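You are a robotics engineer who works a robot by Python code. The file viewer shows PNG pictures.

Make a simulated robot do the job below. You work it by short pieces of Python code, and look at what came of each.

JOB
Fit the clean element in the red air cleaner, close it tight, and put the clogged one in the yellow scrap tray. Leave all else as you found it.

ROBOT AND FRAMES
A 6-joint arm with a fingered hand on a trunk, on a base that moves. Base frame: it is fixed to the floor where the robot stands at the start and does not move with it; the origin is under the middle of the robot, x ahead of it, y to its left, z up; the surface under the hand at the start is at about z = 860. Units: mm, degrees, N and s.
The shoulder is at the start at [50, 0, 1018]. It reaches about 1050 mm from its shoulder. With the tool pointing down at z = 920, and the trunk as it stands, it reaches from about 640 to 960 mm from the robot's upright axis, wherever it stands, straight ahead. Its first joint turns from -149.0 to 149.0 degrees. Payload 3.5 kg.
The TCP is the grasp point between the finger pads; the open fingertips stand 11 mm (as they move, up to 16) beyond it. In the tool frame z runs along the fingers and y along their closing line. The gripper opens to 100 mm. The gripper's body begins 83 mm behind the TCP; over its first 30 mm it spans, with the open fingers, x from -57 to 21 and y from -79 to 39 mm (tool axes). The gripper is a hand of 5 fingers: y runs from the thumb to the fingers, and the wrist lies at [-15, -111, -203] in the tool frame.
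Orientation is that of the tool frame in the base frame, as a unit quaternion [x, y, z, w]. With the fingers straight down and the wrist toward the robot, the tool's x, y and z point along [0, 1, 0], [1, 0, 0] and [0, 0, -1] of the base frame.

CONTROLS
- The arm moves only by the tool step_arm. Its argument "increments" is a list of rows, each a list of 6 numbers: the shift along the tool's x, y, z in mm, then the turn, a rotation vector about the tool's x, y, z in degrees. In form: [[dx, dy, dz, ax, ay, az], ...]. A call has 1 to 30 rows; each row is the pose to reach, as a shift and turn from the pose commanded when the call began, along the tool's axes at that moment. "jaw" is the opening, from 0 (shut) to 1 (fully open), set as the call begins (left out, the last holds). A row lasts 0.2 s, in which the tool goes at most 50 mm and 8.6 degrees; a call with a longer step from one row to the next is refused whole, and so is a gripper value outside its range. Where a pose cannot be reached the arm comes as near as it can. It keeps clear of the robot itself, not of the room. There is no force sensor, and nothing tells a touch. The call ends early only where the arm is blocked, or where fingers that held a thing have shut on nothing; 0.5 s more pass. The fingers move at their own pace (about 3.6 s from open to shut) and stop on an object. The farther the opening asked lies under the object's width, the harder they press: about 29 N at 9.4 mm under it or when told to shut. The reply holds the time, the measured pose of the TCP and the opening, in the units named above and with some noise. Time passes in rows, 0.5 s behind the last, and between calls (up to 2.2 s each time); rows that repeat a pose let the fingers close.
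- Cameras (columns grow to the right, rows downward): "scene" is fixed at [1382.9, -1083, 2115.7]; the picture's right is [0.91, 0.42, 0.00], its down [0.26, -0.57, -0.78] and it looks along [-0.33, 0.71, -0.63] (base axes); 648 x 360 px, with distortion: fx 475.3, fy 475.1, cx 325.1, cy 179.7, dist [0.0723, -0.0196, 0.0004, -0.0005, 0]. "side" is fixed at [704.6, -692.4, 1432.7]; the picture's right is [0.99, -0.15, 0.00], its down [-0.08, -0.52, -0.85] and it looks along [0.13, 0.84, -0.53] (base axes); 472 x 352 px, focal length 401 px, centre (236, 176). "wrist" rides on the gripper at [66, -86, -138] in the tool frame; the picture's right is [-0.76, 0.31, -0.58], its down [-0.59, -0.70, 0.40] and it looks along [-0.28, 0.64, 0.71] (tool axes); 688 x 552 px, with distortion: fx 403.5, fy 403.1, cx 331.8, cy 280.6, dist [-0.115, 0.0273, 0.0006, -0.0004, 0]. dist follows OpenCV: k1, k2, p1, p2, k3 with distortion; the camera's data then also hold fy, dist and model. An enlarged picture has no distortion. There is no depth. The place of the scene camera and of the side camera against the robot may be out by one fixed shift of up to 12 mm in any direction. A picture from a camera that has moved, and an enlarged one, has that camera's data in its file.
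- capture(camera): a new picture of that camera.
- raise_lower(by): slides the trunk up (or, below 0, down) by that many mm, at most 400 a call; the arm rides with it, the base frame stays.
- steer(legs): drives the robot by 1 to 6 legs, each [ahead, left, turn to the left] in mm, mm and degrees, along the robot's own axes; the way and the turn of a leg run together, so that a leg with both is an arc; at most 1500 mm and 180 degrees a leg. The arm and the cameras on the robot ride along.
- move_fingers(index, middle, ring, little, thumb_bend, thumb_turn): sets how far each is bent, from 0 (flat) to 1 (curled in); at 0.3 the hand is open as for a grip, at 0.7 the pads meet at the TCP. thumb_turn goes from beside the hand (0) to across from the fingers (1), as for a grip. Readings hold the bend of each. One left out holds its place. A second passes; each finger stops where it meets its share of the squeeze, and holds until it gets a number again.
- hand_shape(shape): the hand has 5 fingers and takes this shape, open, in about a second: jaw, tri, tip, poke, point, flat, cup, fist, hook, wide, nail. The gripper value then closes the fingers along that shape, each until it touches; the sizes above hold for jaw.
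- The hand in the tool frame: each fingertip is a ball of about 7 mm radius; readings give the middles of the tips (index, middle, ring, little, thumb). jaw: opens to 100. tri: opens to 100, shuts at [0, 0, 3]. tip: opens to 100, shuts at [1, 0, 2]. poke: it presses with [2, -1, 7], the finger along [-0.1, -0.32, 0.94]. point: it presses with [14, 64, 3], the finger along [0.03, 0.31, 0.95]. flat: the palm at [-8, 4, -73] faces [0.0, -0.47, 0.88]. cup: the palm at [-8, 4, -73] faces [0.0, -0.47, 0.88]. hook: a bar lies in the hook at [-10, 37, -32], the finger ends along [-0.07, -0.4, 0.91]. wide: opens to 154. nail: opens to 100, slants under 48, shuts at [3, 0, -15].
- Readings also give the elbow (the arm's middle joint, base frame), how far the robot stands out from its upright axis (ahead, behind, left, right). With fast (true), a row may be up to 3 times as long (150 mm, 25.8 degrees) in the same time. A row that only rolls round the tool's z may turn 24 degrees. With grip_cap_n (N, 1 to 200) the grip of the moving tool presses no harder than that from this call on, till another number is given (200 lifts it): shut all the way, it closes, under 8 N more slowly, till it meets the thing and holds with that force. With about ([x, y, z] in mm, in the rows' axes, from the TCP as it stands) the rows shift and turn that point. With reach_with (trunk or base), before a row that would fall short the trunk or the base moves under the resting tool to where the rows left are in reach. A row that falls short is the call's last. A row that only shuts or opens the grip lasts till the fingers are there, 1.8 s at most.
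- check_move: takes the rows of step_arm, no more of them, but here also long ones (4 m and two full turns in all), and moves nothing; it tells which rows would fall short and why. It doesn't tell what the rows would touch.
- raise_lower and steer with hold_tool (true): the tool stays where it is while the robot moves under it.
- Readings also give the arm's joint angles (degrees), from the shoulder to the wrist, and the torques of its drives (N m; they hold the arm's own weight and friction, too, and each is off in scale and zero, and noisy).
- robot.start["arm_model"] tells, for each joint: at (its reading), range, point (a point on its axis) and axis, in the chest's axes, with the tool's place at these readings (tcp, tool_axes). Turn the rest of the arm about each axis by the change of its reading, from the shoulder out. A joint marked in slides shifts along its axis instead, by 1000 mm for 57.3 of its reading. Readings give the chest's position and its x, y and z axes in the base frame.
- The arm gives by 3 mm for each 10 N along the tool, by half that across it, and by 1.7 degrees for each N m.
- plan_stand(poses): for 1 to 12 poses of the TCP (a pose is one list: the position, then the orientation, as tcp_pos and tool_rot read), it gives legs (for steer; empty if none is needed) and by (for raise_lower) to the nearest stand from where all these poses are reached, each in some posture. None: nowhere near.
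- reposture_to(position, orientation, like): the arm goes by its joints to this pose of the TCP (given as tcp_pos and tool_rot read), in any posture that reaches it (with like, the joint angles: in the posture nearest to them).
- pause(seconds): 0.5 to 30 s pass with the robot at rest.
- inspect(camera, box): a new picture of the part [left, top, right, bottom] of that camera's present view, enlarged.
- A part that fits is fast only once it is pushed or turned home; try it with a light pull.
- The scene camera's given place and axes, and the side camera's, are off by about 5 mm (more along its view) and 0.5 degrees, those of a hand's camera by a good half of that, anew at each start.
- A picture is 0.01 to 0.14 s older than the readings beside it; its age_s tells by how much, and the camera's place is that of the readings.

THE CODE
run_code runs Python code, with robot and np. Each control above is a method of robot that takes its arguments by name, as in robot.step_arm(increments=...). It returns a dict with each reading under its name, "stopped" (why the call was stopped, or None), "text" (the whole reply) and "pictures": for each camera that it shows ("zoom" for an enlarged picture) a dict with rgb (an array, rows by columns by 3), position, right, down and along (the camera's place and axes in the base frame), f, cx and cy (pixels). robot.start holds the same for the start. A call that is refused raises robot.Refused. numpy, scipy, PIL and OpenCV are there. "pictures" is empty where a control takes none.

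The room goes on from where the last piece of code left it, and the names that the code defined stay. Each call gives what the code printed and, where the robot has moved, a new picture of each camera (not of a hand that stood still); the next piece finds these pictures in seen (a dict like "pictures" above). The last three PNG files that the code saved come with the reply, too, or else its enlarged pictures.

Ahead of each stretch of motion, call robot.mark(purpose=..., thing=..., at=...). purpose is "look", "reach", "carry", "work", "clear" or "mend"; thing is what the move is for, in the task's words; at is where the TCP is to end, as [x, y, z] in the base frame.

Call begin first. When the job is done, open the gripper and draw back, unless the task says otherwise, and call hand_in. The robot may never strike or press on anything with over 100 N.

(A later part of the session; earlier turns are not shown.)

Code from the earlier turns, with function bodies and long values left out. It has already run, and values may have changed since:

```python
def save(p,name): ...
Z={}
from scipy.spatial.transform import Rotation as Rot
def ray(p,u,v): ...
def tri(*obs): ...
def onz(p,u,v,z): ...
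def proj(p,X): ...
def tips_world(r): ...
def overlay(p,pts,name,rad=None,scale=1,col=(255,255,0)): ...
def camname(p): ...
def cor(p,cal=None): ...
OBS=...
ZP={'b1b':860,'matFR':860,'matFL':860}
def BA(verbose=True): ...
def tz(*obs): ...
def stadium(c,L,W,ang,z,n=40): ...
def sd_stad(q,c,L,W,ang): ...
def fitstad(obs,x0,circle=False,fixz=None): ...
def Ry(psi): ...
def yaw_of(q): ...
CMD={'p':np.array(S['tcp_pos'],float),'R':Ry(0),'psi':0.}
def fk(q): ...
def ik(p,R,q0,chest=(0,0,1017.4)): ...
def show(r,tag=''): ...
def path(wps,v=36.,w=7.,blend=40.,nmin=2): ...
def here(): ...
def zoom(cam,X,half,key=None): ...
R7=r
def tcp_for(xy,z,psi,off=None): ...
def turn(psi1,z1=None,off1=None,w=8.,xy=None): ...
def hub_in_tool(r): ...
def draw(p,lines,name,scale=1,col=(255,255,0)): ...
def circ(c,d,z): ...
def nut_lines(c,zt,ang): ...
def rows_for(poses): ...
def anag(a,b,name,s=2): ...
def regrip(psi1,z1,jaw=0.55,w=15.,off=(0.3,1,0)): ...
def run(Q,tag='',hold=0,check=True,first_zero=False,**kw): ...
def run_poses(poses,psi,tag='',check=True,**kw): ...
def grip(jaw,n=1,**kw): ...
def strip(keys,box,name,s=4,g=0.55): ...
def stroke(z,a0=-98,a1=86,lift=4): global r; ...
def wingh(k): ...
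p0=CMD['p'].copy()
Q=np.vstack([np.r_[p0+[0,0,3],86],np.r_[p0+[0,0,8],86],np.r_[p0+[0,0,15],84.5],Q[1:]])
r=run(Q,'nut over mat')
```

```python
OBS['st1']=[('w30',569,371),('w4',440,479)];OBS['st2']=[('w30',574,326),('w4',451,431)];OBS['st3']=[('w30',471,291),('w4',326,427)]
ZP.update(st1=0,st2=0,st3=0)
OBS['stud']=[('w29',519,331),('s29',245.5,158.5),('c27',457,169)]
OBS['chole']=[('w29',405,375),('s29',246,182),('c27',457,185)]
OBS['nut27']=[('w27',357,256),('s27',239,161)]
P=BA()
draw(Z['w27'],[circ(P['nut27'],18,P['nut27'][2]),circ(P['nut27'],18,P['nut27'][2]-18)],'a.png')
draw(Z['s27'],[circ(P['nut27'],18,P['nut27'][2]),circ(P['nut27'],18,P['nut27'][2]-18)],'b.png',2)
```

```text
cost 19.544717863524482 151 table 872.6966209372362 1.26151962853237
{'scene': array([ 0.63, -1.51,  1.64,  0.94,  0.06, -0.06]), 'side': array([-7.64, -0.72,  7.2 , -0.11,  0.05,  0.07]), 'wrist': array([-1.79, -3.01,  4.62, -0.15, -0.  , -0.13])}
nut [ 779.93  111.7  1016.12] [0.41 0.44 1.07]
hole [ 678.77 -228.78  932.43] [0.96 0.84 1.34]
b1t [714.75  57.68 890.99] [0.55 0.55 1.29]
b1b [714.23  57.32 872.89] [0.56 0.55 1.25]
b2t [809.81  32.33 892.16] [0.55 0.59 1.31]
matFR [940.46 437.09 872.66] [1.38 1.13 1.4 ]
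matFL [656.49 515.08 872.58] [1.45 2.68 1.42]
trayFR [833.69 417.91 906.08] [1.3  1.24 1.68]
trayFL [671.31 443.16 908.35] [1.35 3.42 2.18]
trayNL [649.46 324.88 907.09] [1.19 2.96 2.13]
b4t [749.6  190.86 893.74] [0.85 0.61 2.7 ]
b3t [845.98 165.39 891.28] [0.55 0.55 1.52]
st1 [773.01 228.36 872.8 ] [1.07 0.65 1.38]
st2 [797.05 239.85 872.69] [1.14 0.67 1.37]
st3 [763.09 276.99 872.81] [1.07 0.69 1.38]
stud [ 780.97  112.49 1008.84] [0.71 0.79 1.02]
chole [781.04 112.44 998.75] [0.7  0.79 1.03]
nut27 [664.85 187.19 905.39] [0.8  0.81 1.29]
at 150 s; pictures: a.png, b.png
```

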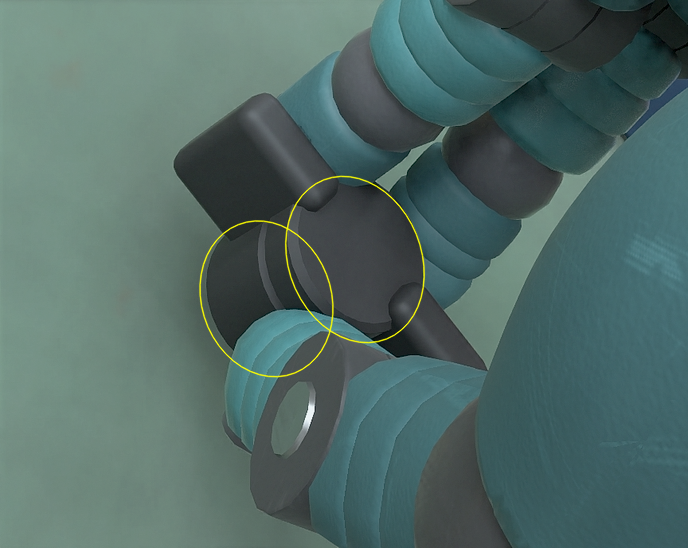

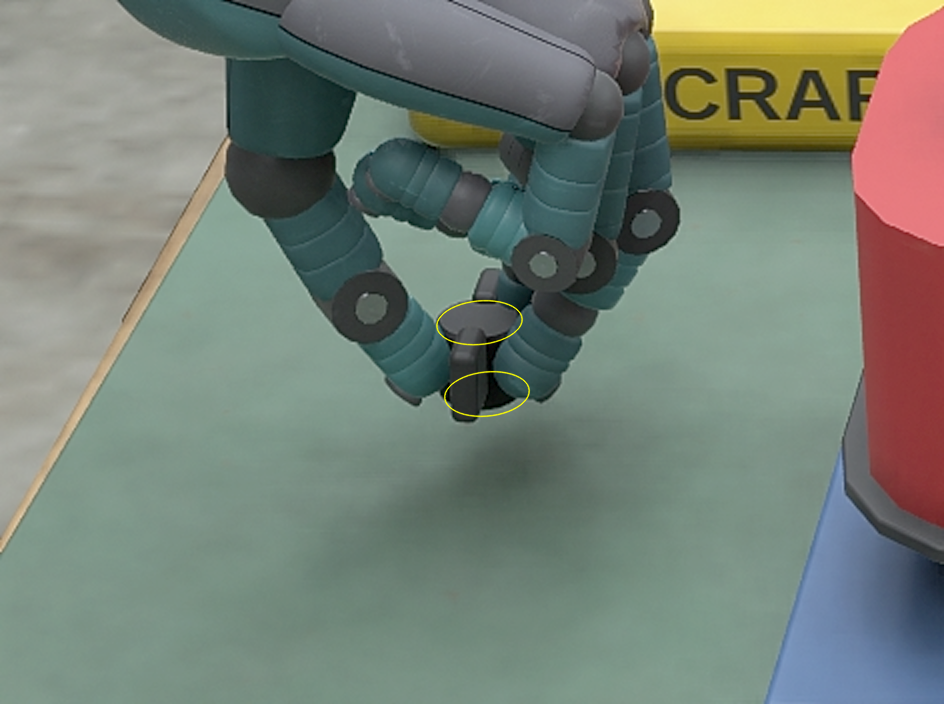

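```python
def intool(X,r): return Rot.from_quat(r['tool_rot']).inv().apply(np.array(X)-r['tcp_pos'])
for a in [tz(('s7',281,102.5),('c7',316,153.5)),tz(('s7',251.5,95.5),('c7',282,142.5))]: print(a,intool(a[0],R7))
MAT=873.
r=run(path([([665,185,886.2],10)],v=6),'nut down')
robot.mark(purpose='clear',thing='wing nut of the red air cleaner',at=[665,185,930])
r=grip(0.33)
zoom('wrist',r['tcp_pos'],70,'w31');zoom('side',np.array(r['tcp_pos'])-[0,0,8],30,'s31');zoom('scene',r['tcp_pos'],25,'c31');R31=r
```

```text
(array([ 794.7,   69. , 1085.8]), [0.4, 0.4]) [-37.21  22.85 -35.34]
(array([ 780.5,   57.5, 1095.8]), [0.5, 0.5]) [-51.98  12.08 -45.34]
nut down t 151.5 stop None tcp [665.2, 184.7, 889.3] err [ 0.2 -0.3  3.1] rot err [ 0.16  0.01 -0.02] yaw 10.0 open 9.2
   tips [[11.1, 11.4, 4.2], [-9.3, 8.4, 3.8], [-22.8, -19.2, -54.5], [-32.0, -17.9, -63.5], [0.3, -12.6, 2.7]] bend [0.67, 0.69, 1.0, 1.0, 0.66, 1.0]
   q [-16.3, 77.7, 0.0, 3.6, -5.5, -41.0, 9.4] tau [0.51, 14.08, 0.67, -5.2, 0.03, 0.73, -0.1] trunk [-703.0, 7.0]
grip 0.33 t 153.2 stop None tcp [665.1, 184.7, 889.3] err [ 0.1 -0.3  3.1] rot err [ 0.16  0.01 -0.02] yaw 10.0 open 34.6
   tips [[9.2, 23.6, 4.0], [-9.1, 23.4, 4.0], [-24.0, -17.2, -41.8], [-32.9, -16.0, -51.4], [0.0, -23.7, 3.0]] bend [0.57, 0.57, 0.94, 0.97, 0.56, 1.0]
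   q [-16.3, 77.7, 0.0, 3.6, -5.5, -41.0, 9.4] tau [1.47, 14.42, 0.19, -5.77, -0.09, 0.87, -0.05] trunk [-703.0, 7.0]
at 153 s; pictures: scene, wrist, side, 214_zoom.png, 215_zoom.png, 216_zoom.png
```

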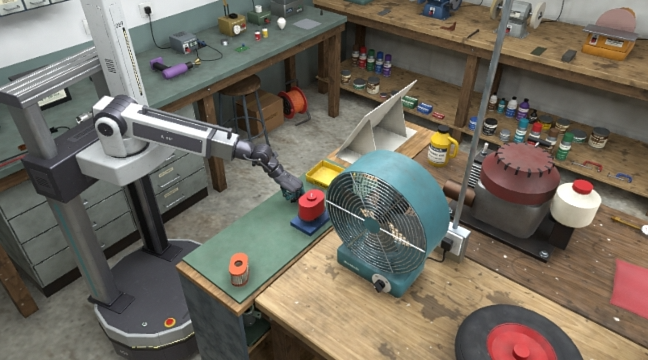

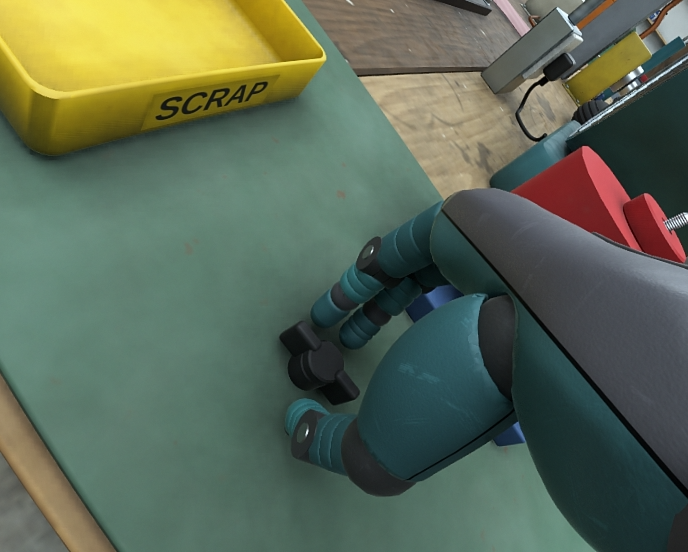

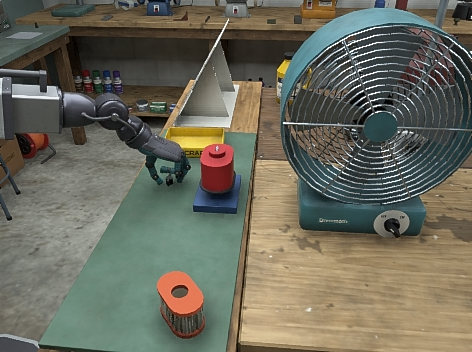

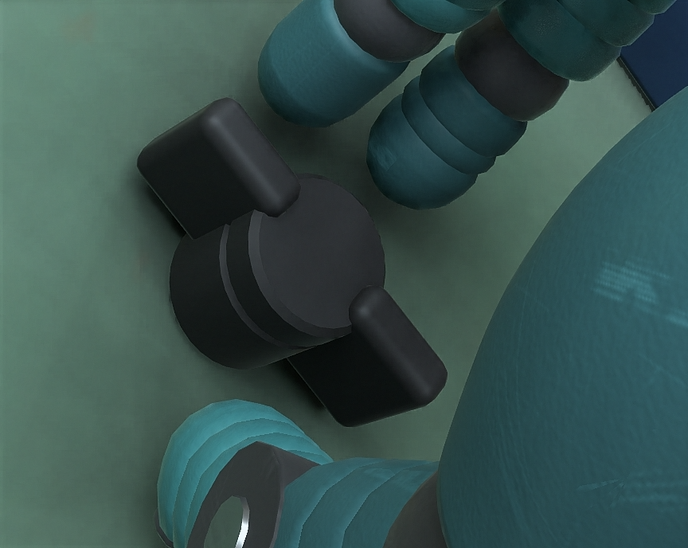

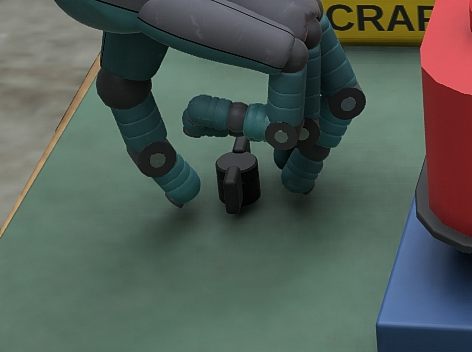

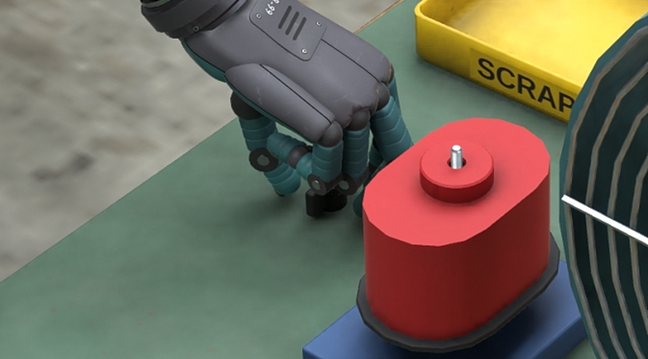

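```python
NUT=tz(('w31',317,253),('s31',237,161));print(NUT)
zt=NUT[0][2]
a=onz(cor(Z['w31']),222,108,zt+1.7);b=onz(cor(Z['w31']),437,380,zt+1.7);print(a,b,np.degrees(np.arctan2(*(a-b)[1::-1])),(a+b)/2)
Z['s32']=robot.inspect(camera='side',box=[176,130,256,220])['pictures']['zoom']
Z['c32']=robot.inspect(camera='scene',box=[275,175,345,240])['pictures']['zoom']
anag(Z['s1'],Z['s32'],'a.png')
AX=np.array([781.0,112.45]);ANG=75.3
L=[stadium(AX,112,71,ANG,987.6),stadium(AX,112,71,ANG,923),stadium(AX,122,82,ANG,923),circ(AX,37,998.7)]
draw(Z['s32'],L,'b.png',2);draw(Z['c32'],L,'c.png',2)
```

```text
(array([664.7, 188.6, 889.3]), [0.3, 0.3])
[668.11 207.   891.  ] [662.01 169.82 891.  ] 80.68718087047719 [665.06 188.41 891.  ]
at 153 s; pictures: a.png, b.png, c.png
```

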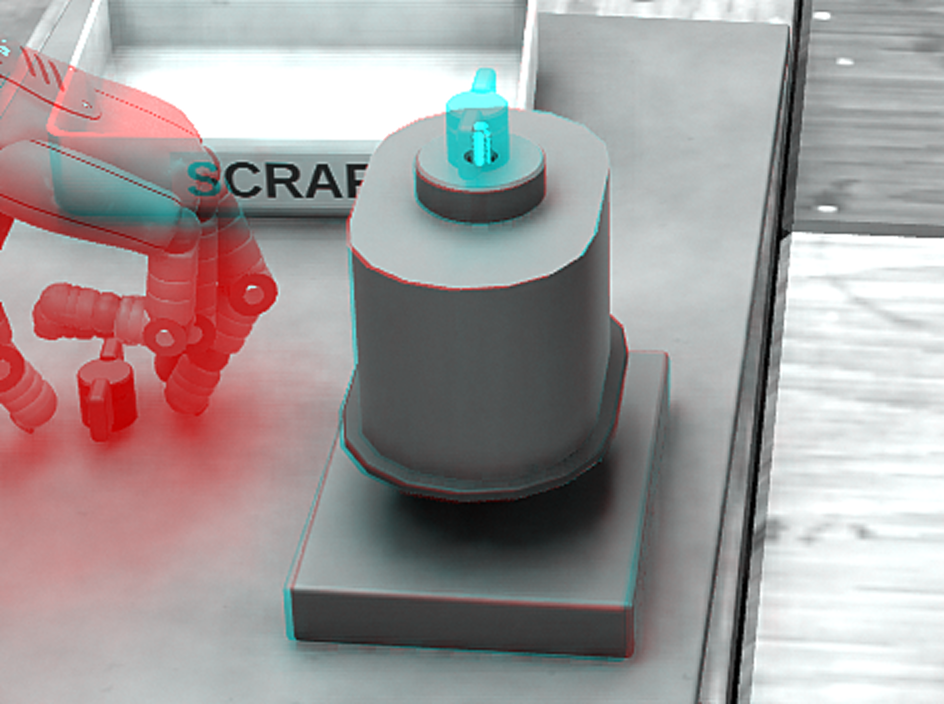

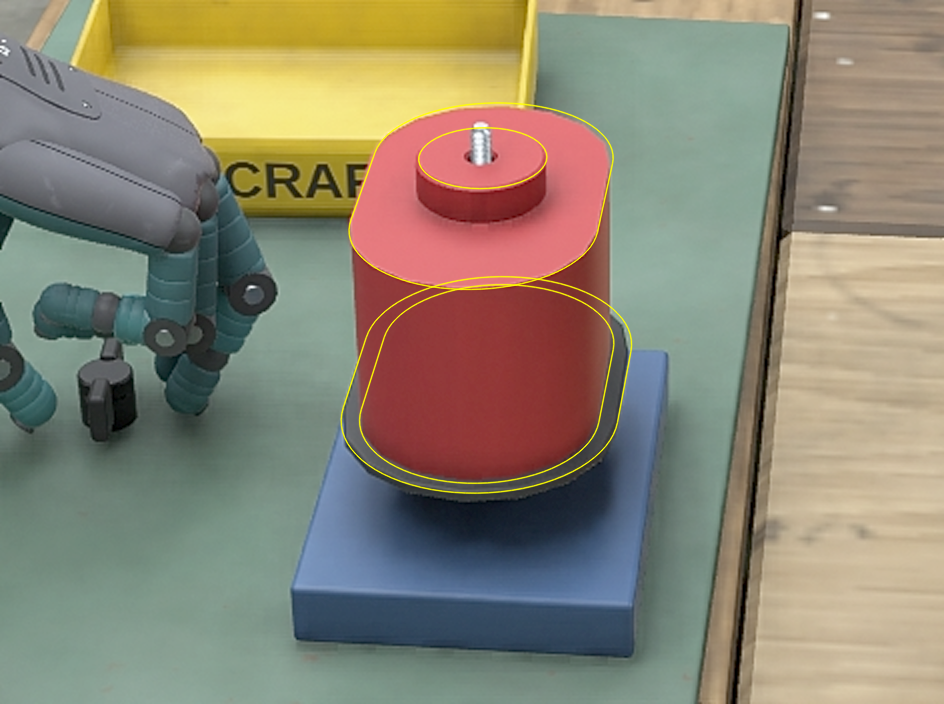

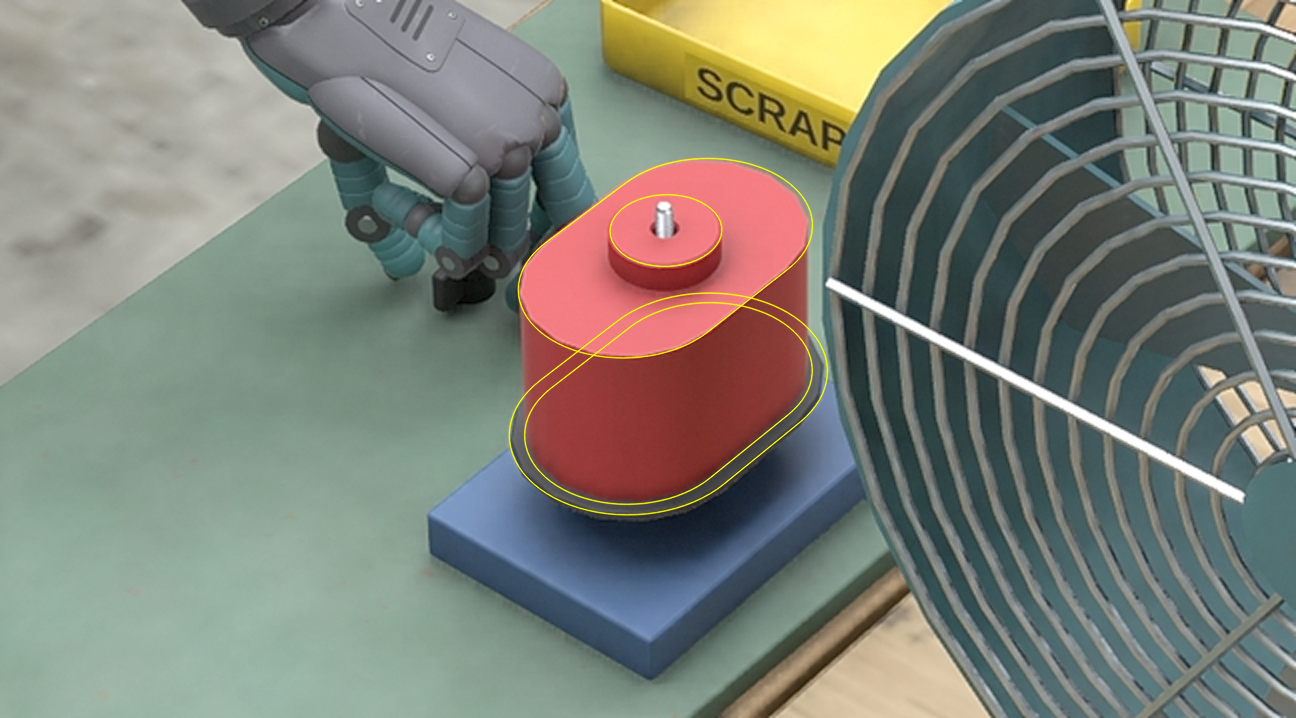

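```python
MAT=872.3;NUTXY=np.array([664.9,188.5]);NUTANG=80.7
AX=np.array([780.7,112.3]);ANG=75.8
robot.mark(purpose='reach',thing='cover of the red air cleaner',at=[781,112,974])
Q=path([([667,183,1050],2),([AX[0]-0.6,AX[1]+0.4,1050],ANG-90),([AX[0]-0.6,AX[1]+0.4,974],ANG-90)],v=30,w=7,blend=[60,30]);print(Q)
r=run(Q,'at cover',jaw=0.92);R33=r
zoom('wrist',[781,112,975],130,'w33');zoom('side',[781,112,985],40,'s33');
```

```text
[[ 665.15  184.85  898.11    9.42]
 [ 665.44  184.56  921.93    8.25]
 [ 665.8   184.2   951.7     6.8 ]
 [ 666.16  183.84  981.48    5.35]
 [ 668.48  182.26 1011.04    3.62]
 [ 680.87  174.44 1036.45    0.65]
 [ 703.59  160.26 1048.59   -3.17]
 [ 728.81  144.58 1050.     -6.85]
 [ 754.1   128.86 1050.    -10.48]
 [ 776.26  115.08 1038.72  -13.65]
 [ 780.1   112.7  1009.73  -14.2 ]
 [ 780.1   112.7   985.91  -14.2 ]
 [ 780.1   112.7   974.    -14.2 ]]
at cover t 156.2 stop None tcp [780.5, 111.9, 973.6] err [ 0.4 -0.8 -0.4] rot err [-0.07  0.09  0.23] yaw -14.0 open 91.5
   tips [[9.9, 52.4, 1.8], [-8.2, 53.0, 3.8], [-23.8, -17.1, -41.5], [-32.6, -16.3, -49.1], [0.7, -54.2, 3.0]] bend [0.33, 0.33, 0.93, 0.96, 0.34, 0.98]
   q [-11.3, 87.4, 0.0, 8.7, -18.3, -54.7, 31.4] tau [0.64, 16.93, 0.69, -0.95, -0.32, 0.78, -0.05] trunk [-703.0, 7.0]
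at 156 s; pictures: scene, wrist, side, 223_zoom.png, 224_zoom.png
```

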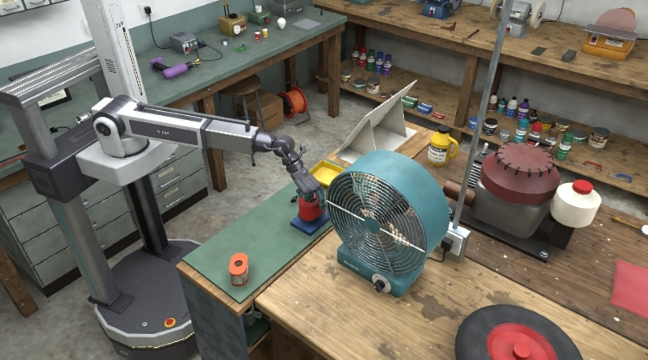

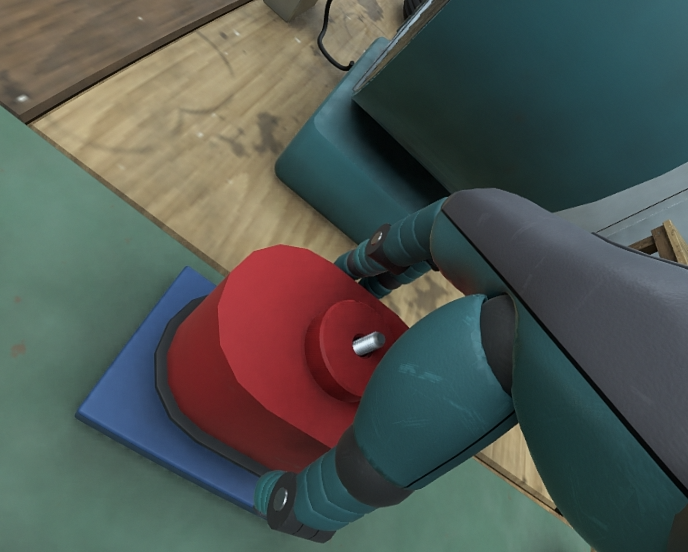

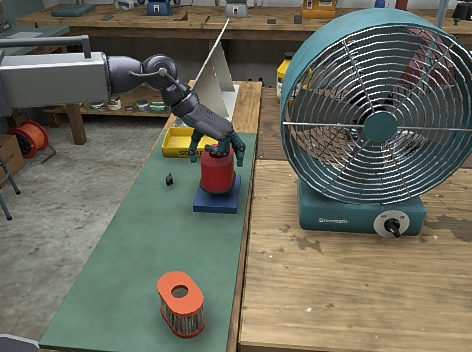

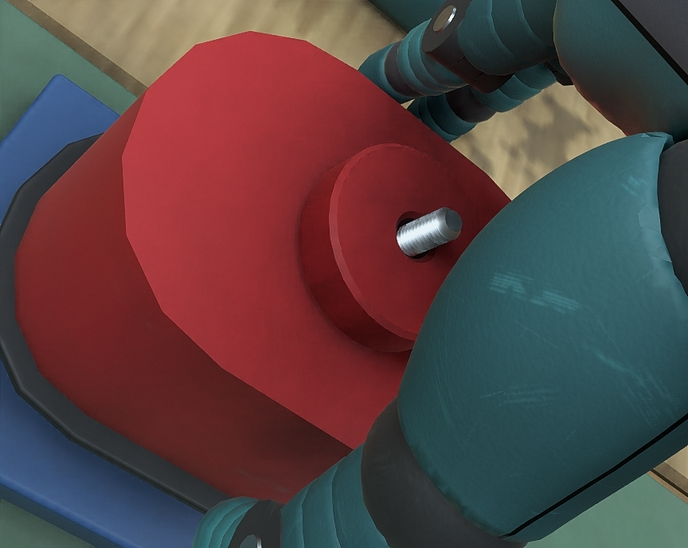

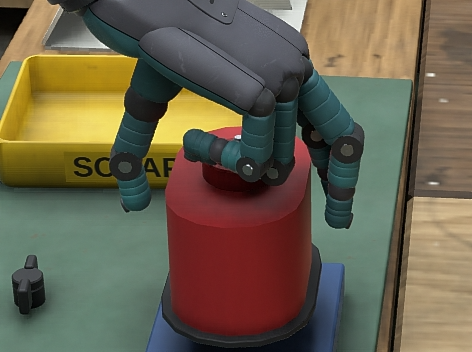

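```python
r=grip(0,grip_cap_n=18);R34=r
Z['w34']=robot.inspect(camera='wrist',box=[140,200,480,472])['pictures']['zoom'];zoom('side',[781,112,985],40,'s34');
print('stud in tool',intool(onz(cor(Z['w33']),452,222,1008.8),R33))
```

```text
grip 0.00 t 158.1 stop None tcp [781.9, 112.2, 974.5] err [ 1.8 -0.5  0.5] rot err [-0.05  0.25  0.14] yaw -14.1 open 64.5
   tips [[8.9, 39.7, 5.0], [-8.8, 38.5, 3.6], [-22.6, -18.3, -47.2], [-31.3, -17.1, -56.3], [0.7, -43.0, 3.2]] bend [0.44, 0.45, 0.97, 1.0, 0.43, 0.99]
   q [-11.2, 87.6, 0.0, 8.8, -18.1, -55.0, 31.3] tau [-0.32, 15.94, 0.4, -5.7, 0.19, -0.04, -0.27] trunk [-703.0, 7.0]
stud in tool [  0.2   -0.14 -35.2 ]
at 158 s; pictures: scene, wrist, side, 227_zoom.png, 228_zoom.png
```

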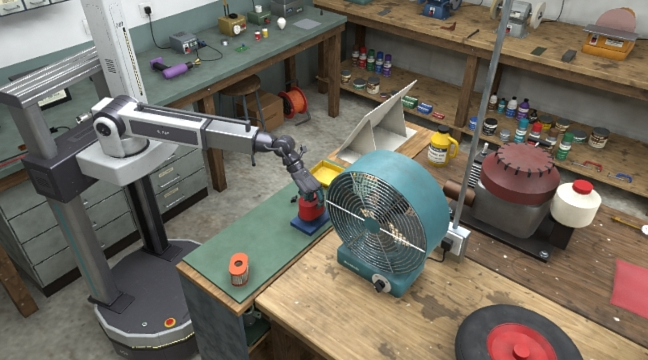

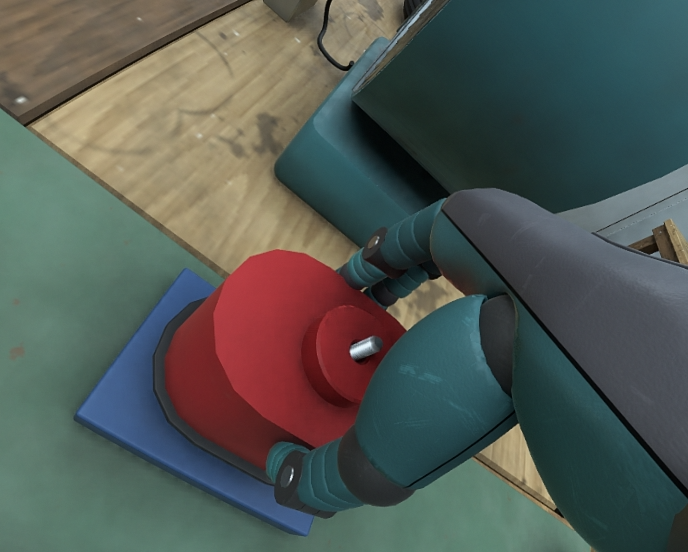

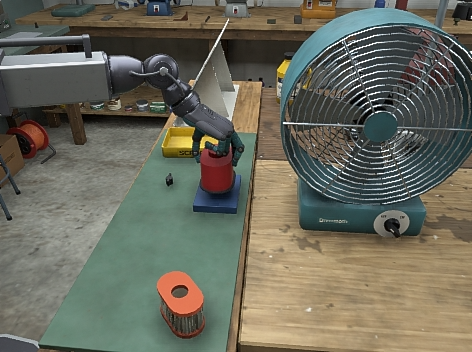

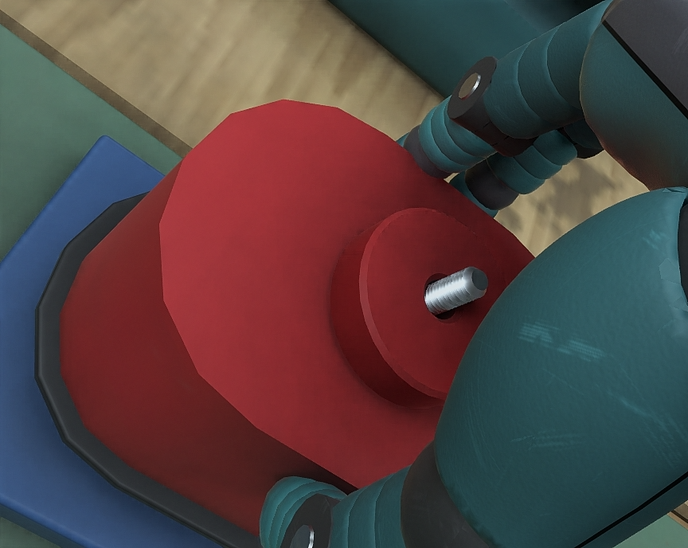

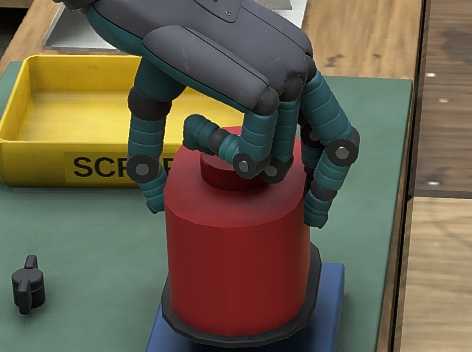

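```python
robot.mark(purpose='carry',thing='cover of the red air cleaner',at=[715,-65,926])
c=CMD['p'][:2]+Ry(ANG-90).apply([0,1.7,0])[:2]
Q=[np.r_[c,z,ANG-90] for z in (977,983,992,1004,1020,1038,1056,1072,1083,1088)]
r=run(Q,'cover up');R35=r
Z['w35']=robot.inspect(camera='wrist',box=[140,200,480,472])['pictures']['zoom'];zoom('side',[781,112,1000],55,'s35');zoom('scene',[781,112,985],36,'c35');
```

```text
cover up t 160.5 stop None tcp [782.4, 111.4, 1087.8] err [ 0.7 -0.9 -0.2] rot err [-0.07  0.09  0.23] yaw -14.0 open 62.0
   tips [[8.5, 39.3, 3.6], [-8.1, 39.5, 3.7], [-22.6, -19.4, -54.0], [-32.0, -17.1, -62.7], [0.7, -43.0, 3.2]] bend [0.45, 0.45, 1.0, 1.0, 0.44, 0.99]
   q [-11.2, 97.6, 0.0, 9.2, -16.4, -64.4, 27.8] tau [1.33, 16.81, 0.09, 3.54, -0.27, 0.94, -0.24] trunk [-703.0, 7.0]
at 160 s; pictures: scene, wrist, side, 232_zoom.png, 233_zoom.png, 234_zoom.png
```

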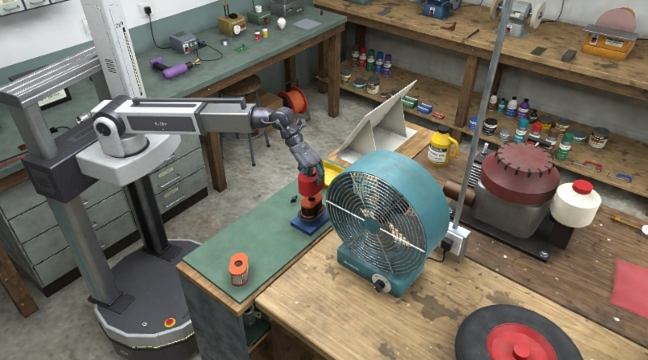

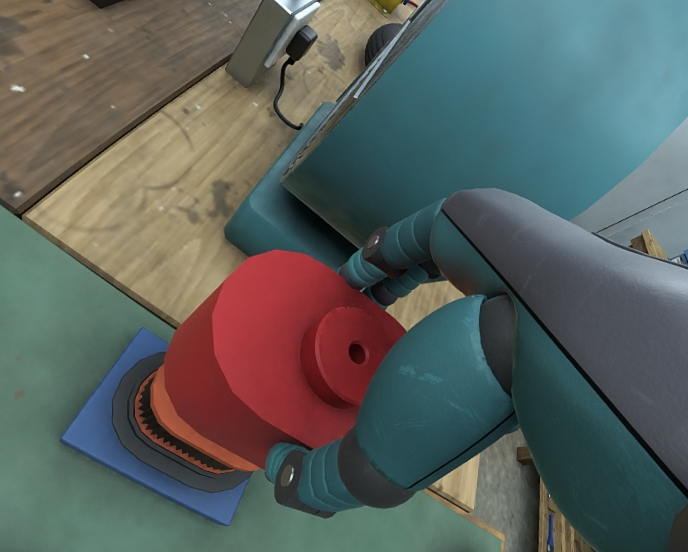

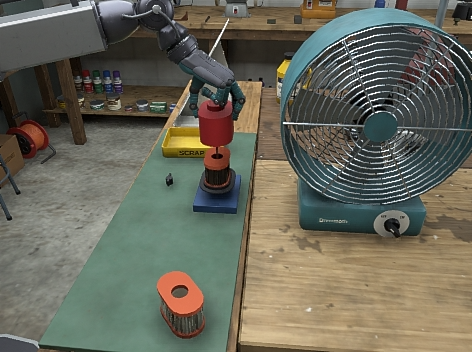

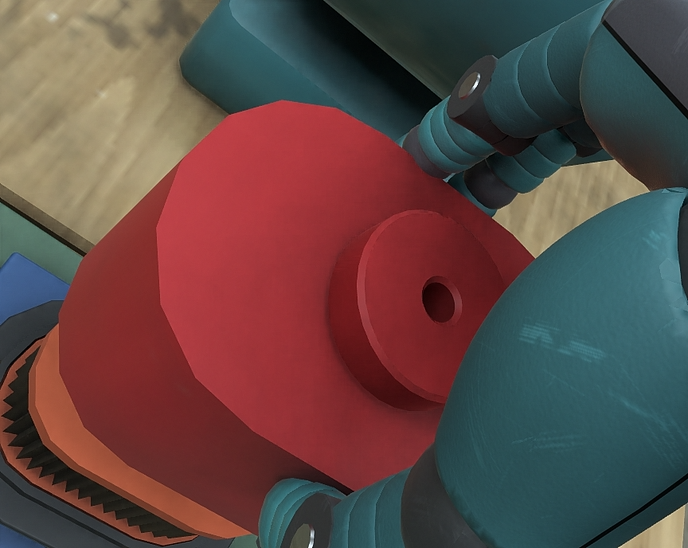

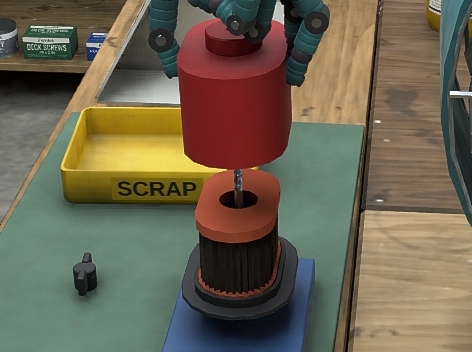

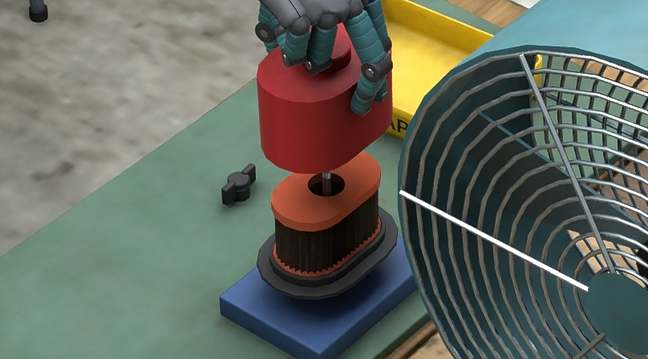

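```python
print('cover rim',fitstad({'s35':[(184,153),(196,164),(215,169),(240,168),(264,164),(282,154)],'c35':[(261,145),(270,161),(288,171),(312,173),(335,168),(353,158),(388,131)]},[781,112,1035,111,70.5,75.8],fixz=None))
for zb in (1034,):
    L=[stadium(AX,111,70.3,ANG,987.6+113.6),stadium(AX,111,70.3,ANG,zb),stadium(AX,96,56,ANG,981)]
    draw(Z['s35'],L,'a.png',2);draw(Z['c35'],L,'b.png',2);draw(Z['w35'],L,'c.png',1)
```

```text
cover rim (array([ 781.8 ,  110.41, 1034.48,  102.6 ,   70.14,   69.68]), np.float64(1.46))
at 160 s; pictures: a.png, b.png, c.png
```

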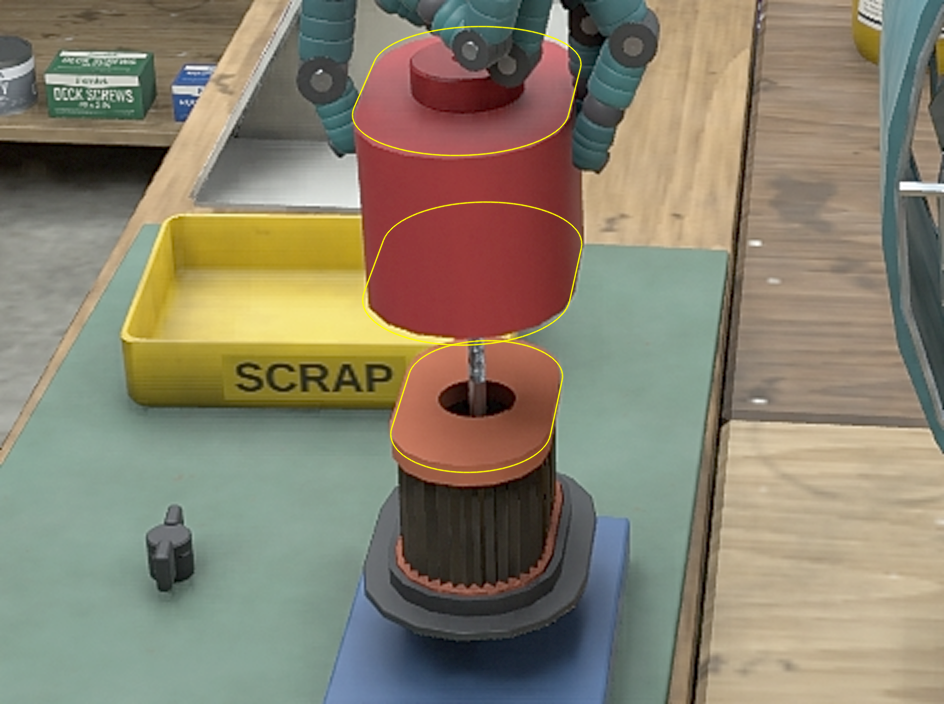

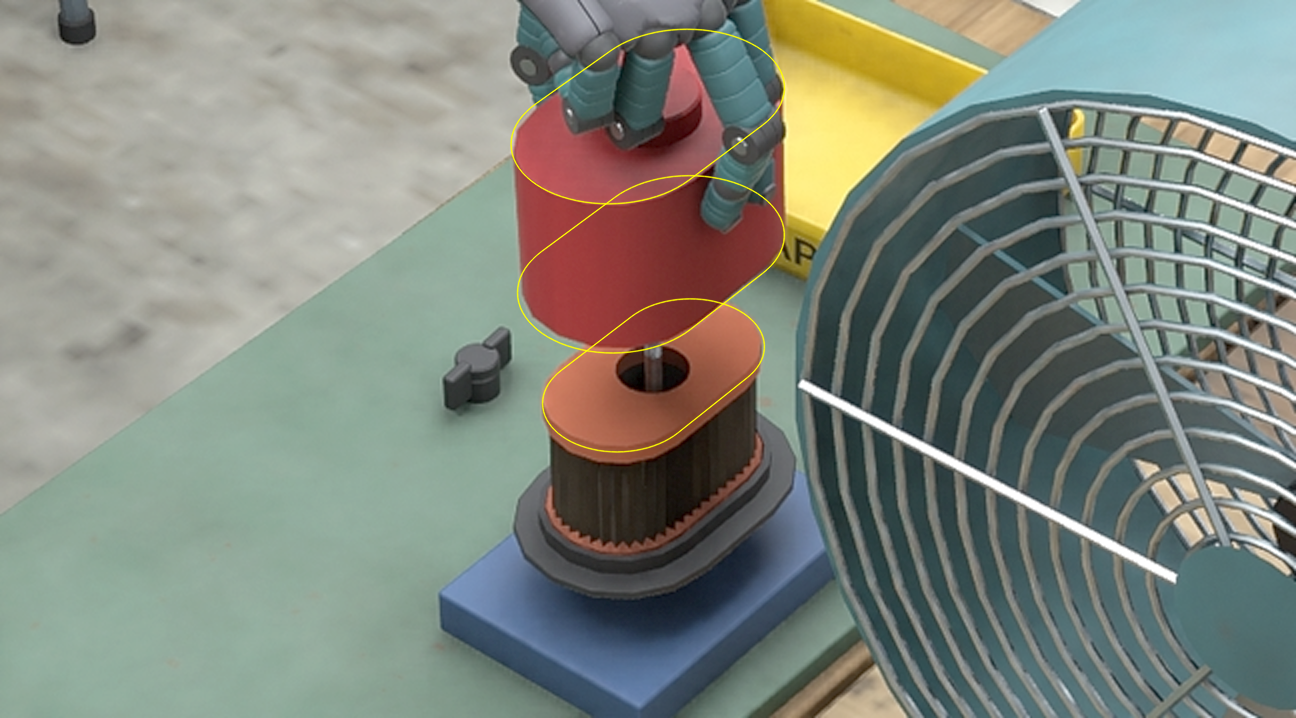

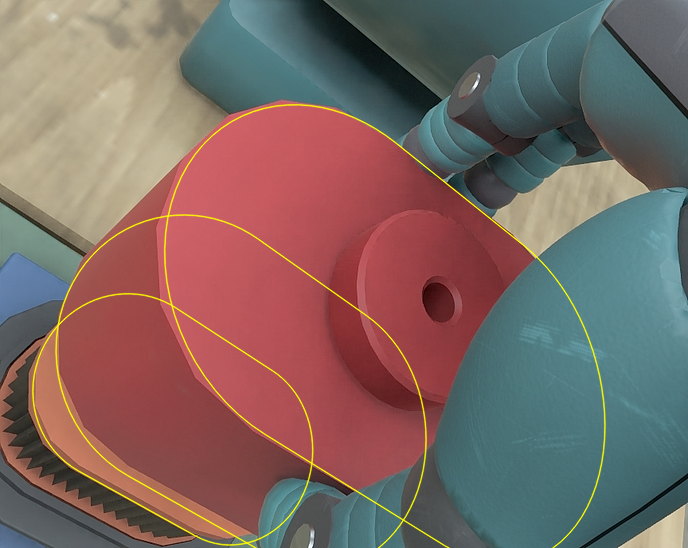

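```python
COV=np.array([690.,-70.])
Q=path([([*COV,1088],ANG-90),([*COV,931],ANG-90)],v=32,blend=70)
Q=np.vstack([Q,[*COV,926,ANG-90],[*COV,923.5,ANG-90]])
r=run(Q,'cover down');R36=r
Z['w36']=robot.inspect(camera='wrist',box=[140,200,480,472])['pictures']['zoom'];zoom('side',[*COV,915],45,'s36');zoom('side',[781,112,960],36,'s37');zoom('scene',[781,112,960],28,'c37');
```

```text
cover down t 163.7 stop None tcp [690.7, -71.6, 924.3] err [ 0.7 -1.6  0.8] rot err [0.11 0.23 0.23] yaw -14.0 open 62.1
   tips [[8.5, 39.3, 3.6], [-9.1, 37.5, 4.8], [-23.3, -18.9, -54.4], [-32.0, -17.1, -62.7], [0.7, -43.0, 3.2]] bend [0.45, 0.45, 1.0, 1.0, 0.44, 0.99]
   q [6.4, 81.7, 0.0, 3.4, -6.4, -45.3, 10.5] tau [1.18, 11.33, 0.35, -4.67, -0.15, -0.06, -0.28] trunk [-703.0, 7.0]
at 164 s; pictures: scene, wrist, side, 239_zoom.png, 240_zoom.png, 241_zoom.png
```

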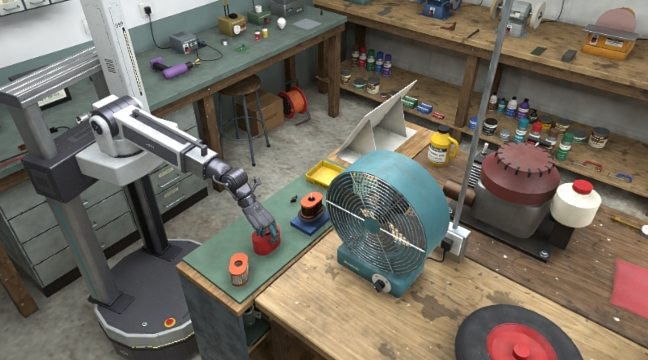

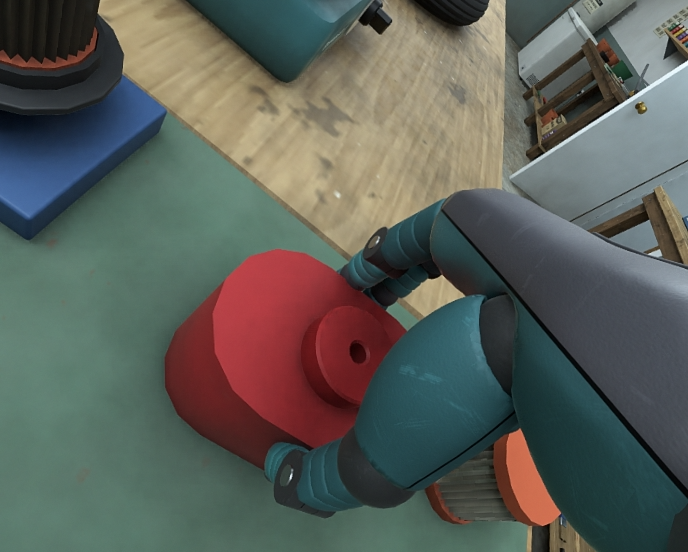

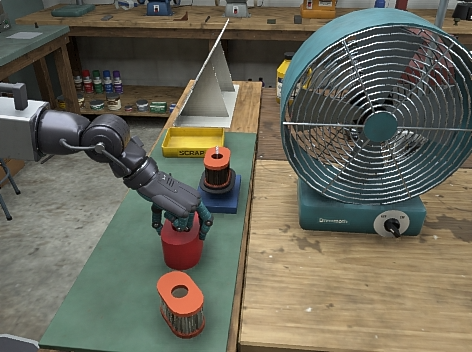

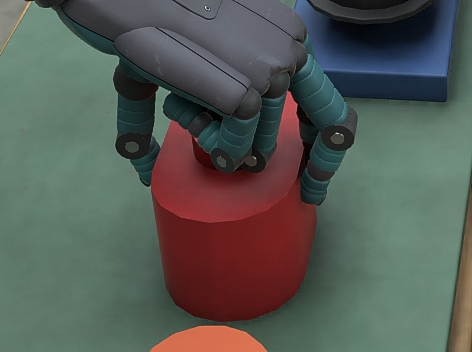

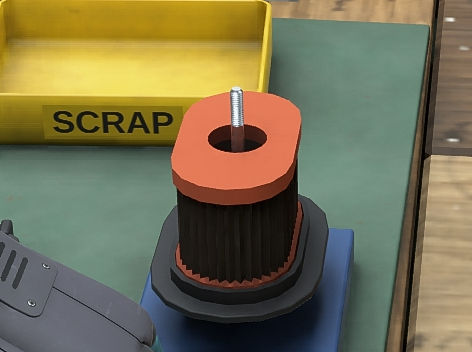

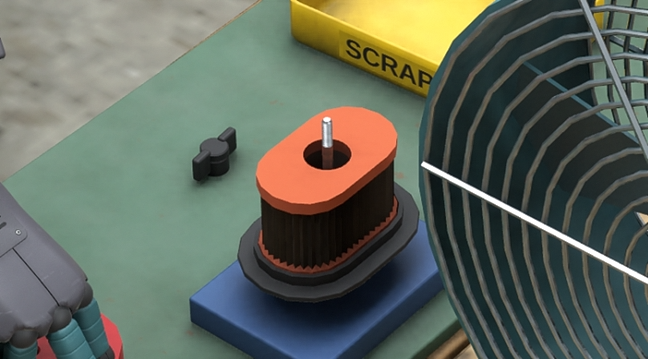

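```python
print(tz(('s37',237.5,139),('c37',327,154)),tz(('s37',236.5,89),('c37',327,120)))
print('old top',fitstad({'s37':[(172,165),(178,177),(196,186),(222,190),(250,189),(274,181),(290,166),(301,112),(290,99),(267,92),(214,94),(192,103)],
'c37':[(256,177),(261,190),(277,200),(299,204),(324,202),(346,195),(388,157),(397,141),(392,124),(377,112),(355,107),(332,109),(268,152)]},[781,112,981,96,56,75.8]))
robot.mark(purpose='clear',thing='cover of the red air cleaner',at=[690,-70,1000])
r=grip(0.88);R38=r
Z['w38']=robot.inspect(camera='wrist',box=[140,200,480,472])['pictures']['zoom']
robot.mark(purpose='reach',thing='clogged element',at=[781,112,970])
c=AX+Ry(ANG-90).apply([0,1.3,0])[:2]-[0.5,-0.8]
Q=path([([*COV,1050],ANG-90),([*c,1050],ANG-90),([*c,970],ANG-90)],v=32,blend=[70,32])
r=run(Q,'at old element');R39=r
Z['w39']=robot.inspect(camera='wrist',box=[140,200,480,472])['pictures']['zoom'];zoom('side',[781,112,975],36,'s39');zoom('side',[*COV,915],45,'s40');
```

```text
(array([780.5, 112.3, 982.5]), [0.3, 0.3]) (array([ 780.9,  112.2, 1008.5]), [0.1, 0.1])
old top (array([780.77, 111.54, 983.08,  95.69,  57.17,  76.41]), np.float64(2.26))
grip 0.88 t 165.4 stop None tcp [691.0, -71.9, 922.8] err [ 1.  -1.9 -0.7] rot err [-0.07  0.09  0.23] yaw -14.0 open 92.1
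   tips [[9.3, 50.8, 1.1], [-8.7, 51.1, 4.5], [-23.1, -17.0, -42.4], [-32.8, -16.1, -50.8], [-0.4, -51.9, 3.2]] bend [0.35, 0.35, 0.95, 0.97, 0.34, 0.98]
   q [6.4, 81.5, 0.0, 3.4, -6.4, -45.1, 10.5] tau [0.89, 14.42, 0.32, -3.9, -0.04, 0.88, -0.07] trunk [-703.0, 7.0]
at old element t 168.6 stop None tcp [781.6, 111.6, 970.1] err [ 0.1 -1.2  0.1] rot err [-0.07  0.09  0.3 ] yaw -13.9 open 92.2
   tips [[9.3, 50.8, 1.1], [-8.7, 51.1, 4.5], [-23.5, -15.5, -40.9], [-33.6, -14.9, -49.3], [-0.4, -51.9, 3.2]] bend [0.35, 0.35, 0.93, 0.96, 0.34, 0.98]
   q [-11.2, 87.1, 0.0, 8.8, -18.3, -54.4, 31.5] tau [0.52, 16.55, 0.45, -1.35, -0.32, 0.88, -0.09] trunk [-703.0, 7.0]
at 169 s; pictures: scene, wrist, side, 247_zoom.png, 248_zoom.png, 249_zoom.png
```

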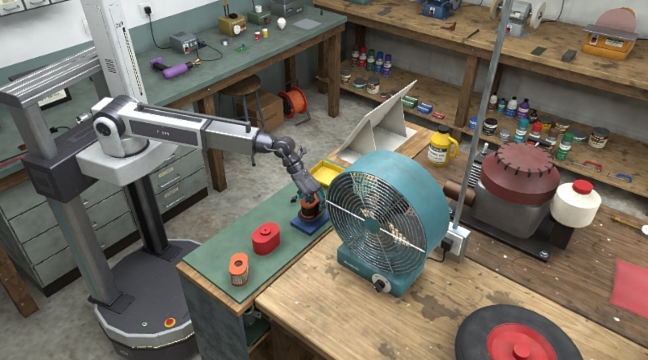

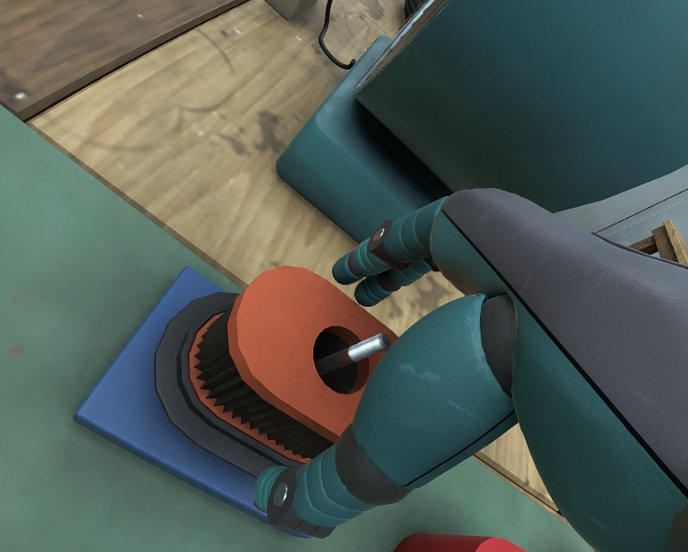

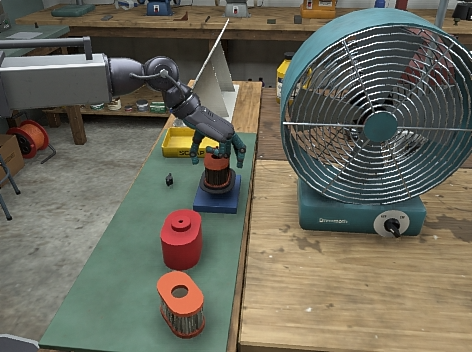

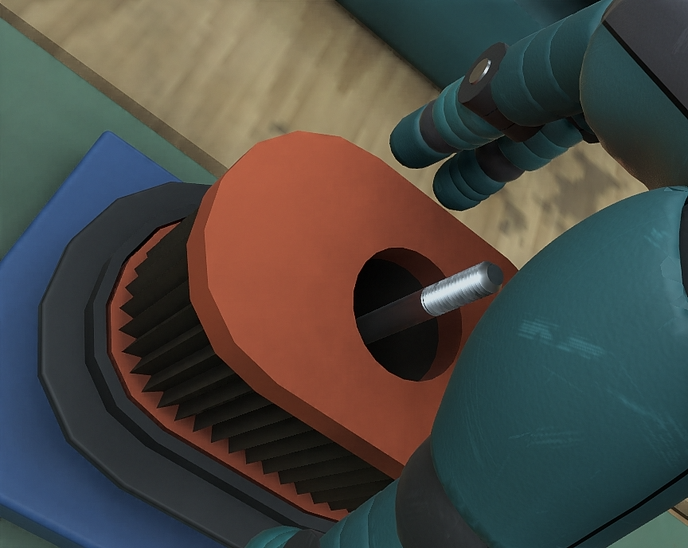

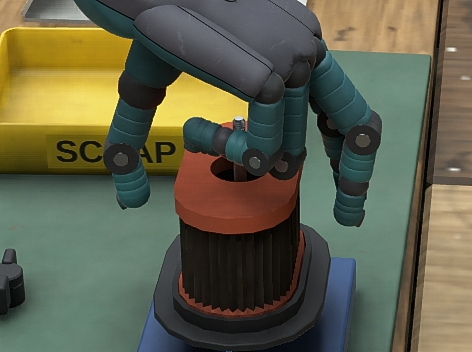

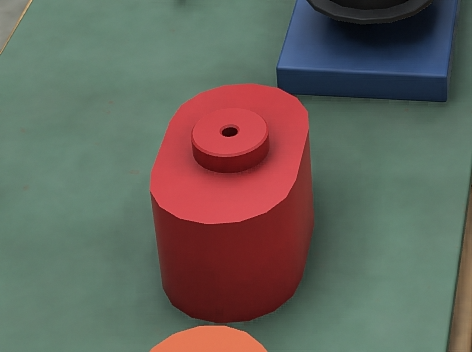

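```python
r=grip(0,grip_cap_n=16);R41=r
Z['w41']=robot.inspect(camera='wrist',box=[140,200,480,472])['pictures']['zoom']
assert 40<r['opening']<60
robot.mark(purpose='carry',thing='clogged element',at=[742,372,922])
c=CMD['p'][:2].copy()
r=run([np.r_[c,z,ANG-90] for z in (972.5,977,982,986)],'ease out');R42=r
Z['w42']=robot.inspect(camera='wrist',box=[140,200,480,472])['pictures']['zoom'];zoom('side',[781,112,960],36,'s42');
```

```text
grip 0.00 t 171.5 stop None tcp [781.6, 111.4, 970.5] err [ 0.1 -1.4  0.5] rot err [-0.07  0.09  0.23] yaw -14.0 open 50.0
   tips [[8.1, 30.7, 3.5], [-9.3, 30.7, 4.1], [-23.4, -17.6, -46.6], [-30.8, -17.0, -56.1], [-0.5, -34.0, 2.9]] bend [0.51, 0.51, 0.97, 1.0, 0.5, 1.0]
   q [-11.2, 87.1, 0.0, 8.8, -18.3, -54.4, 31.4] tau [1.1, 16.96, 0.7, -1.29, -0.28, 0.9, -0.13] trunk [-703.0, 7.0]
ease out t 172.7 stop None tcp [781.3, 112.6, 986.2] err [-0.2 -0.2  0.2] rot err [-0.07  0.09  0.23] yaw -14.0 open 48.9
   tips [[8.0, 32.0, 4.3], [-9.3, 30.7, 4.1], [-23.3, -19.1, -54.7], [-32.4, -17.3, -62.4], [-0.5, -34.0, 2.9]] bend [0.5, 0.51, 1.0, 1.0, 0.5, 1.0]
   q [-11.2, 88.5, 0.0, 8.8, -18.0, -55.8, 30.9] tau [1.16, 17.77, 0.05, -0.56, -0.33, 0.84, -0.11] trunk [-703.0, 7.0]
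at 173 s; pictures: scene, wrist, side, 252_zoom.png, 255_zoom.png, 256_zoom.png
```

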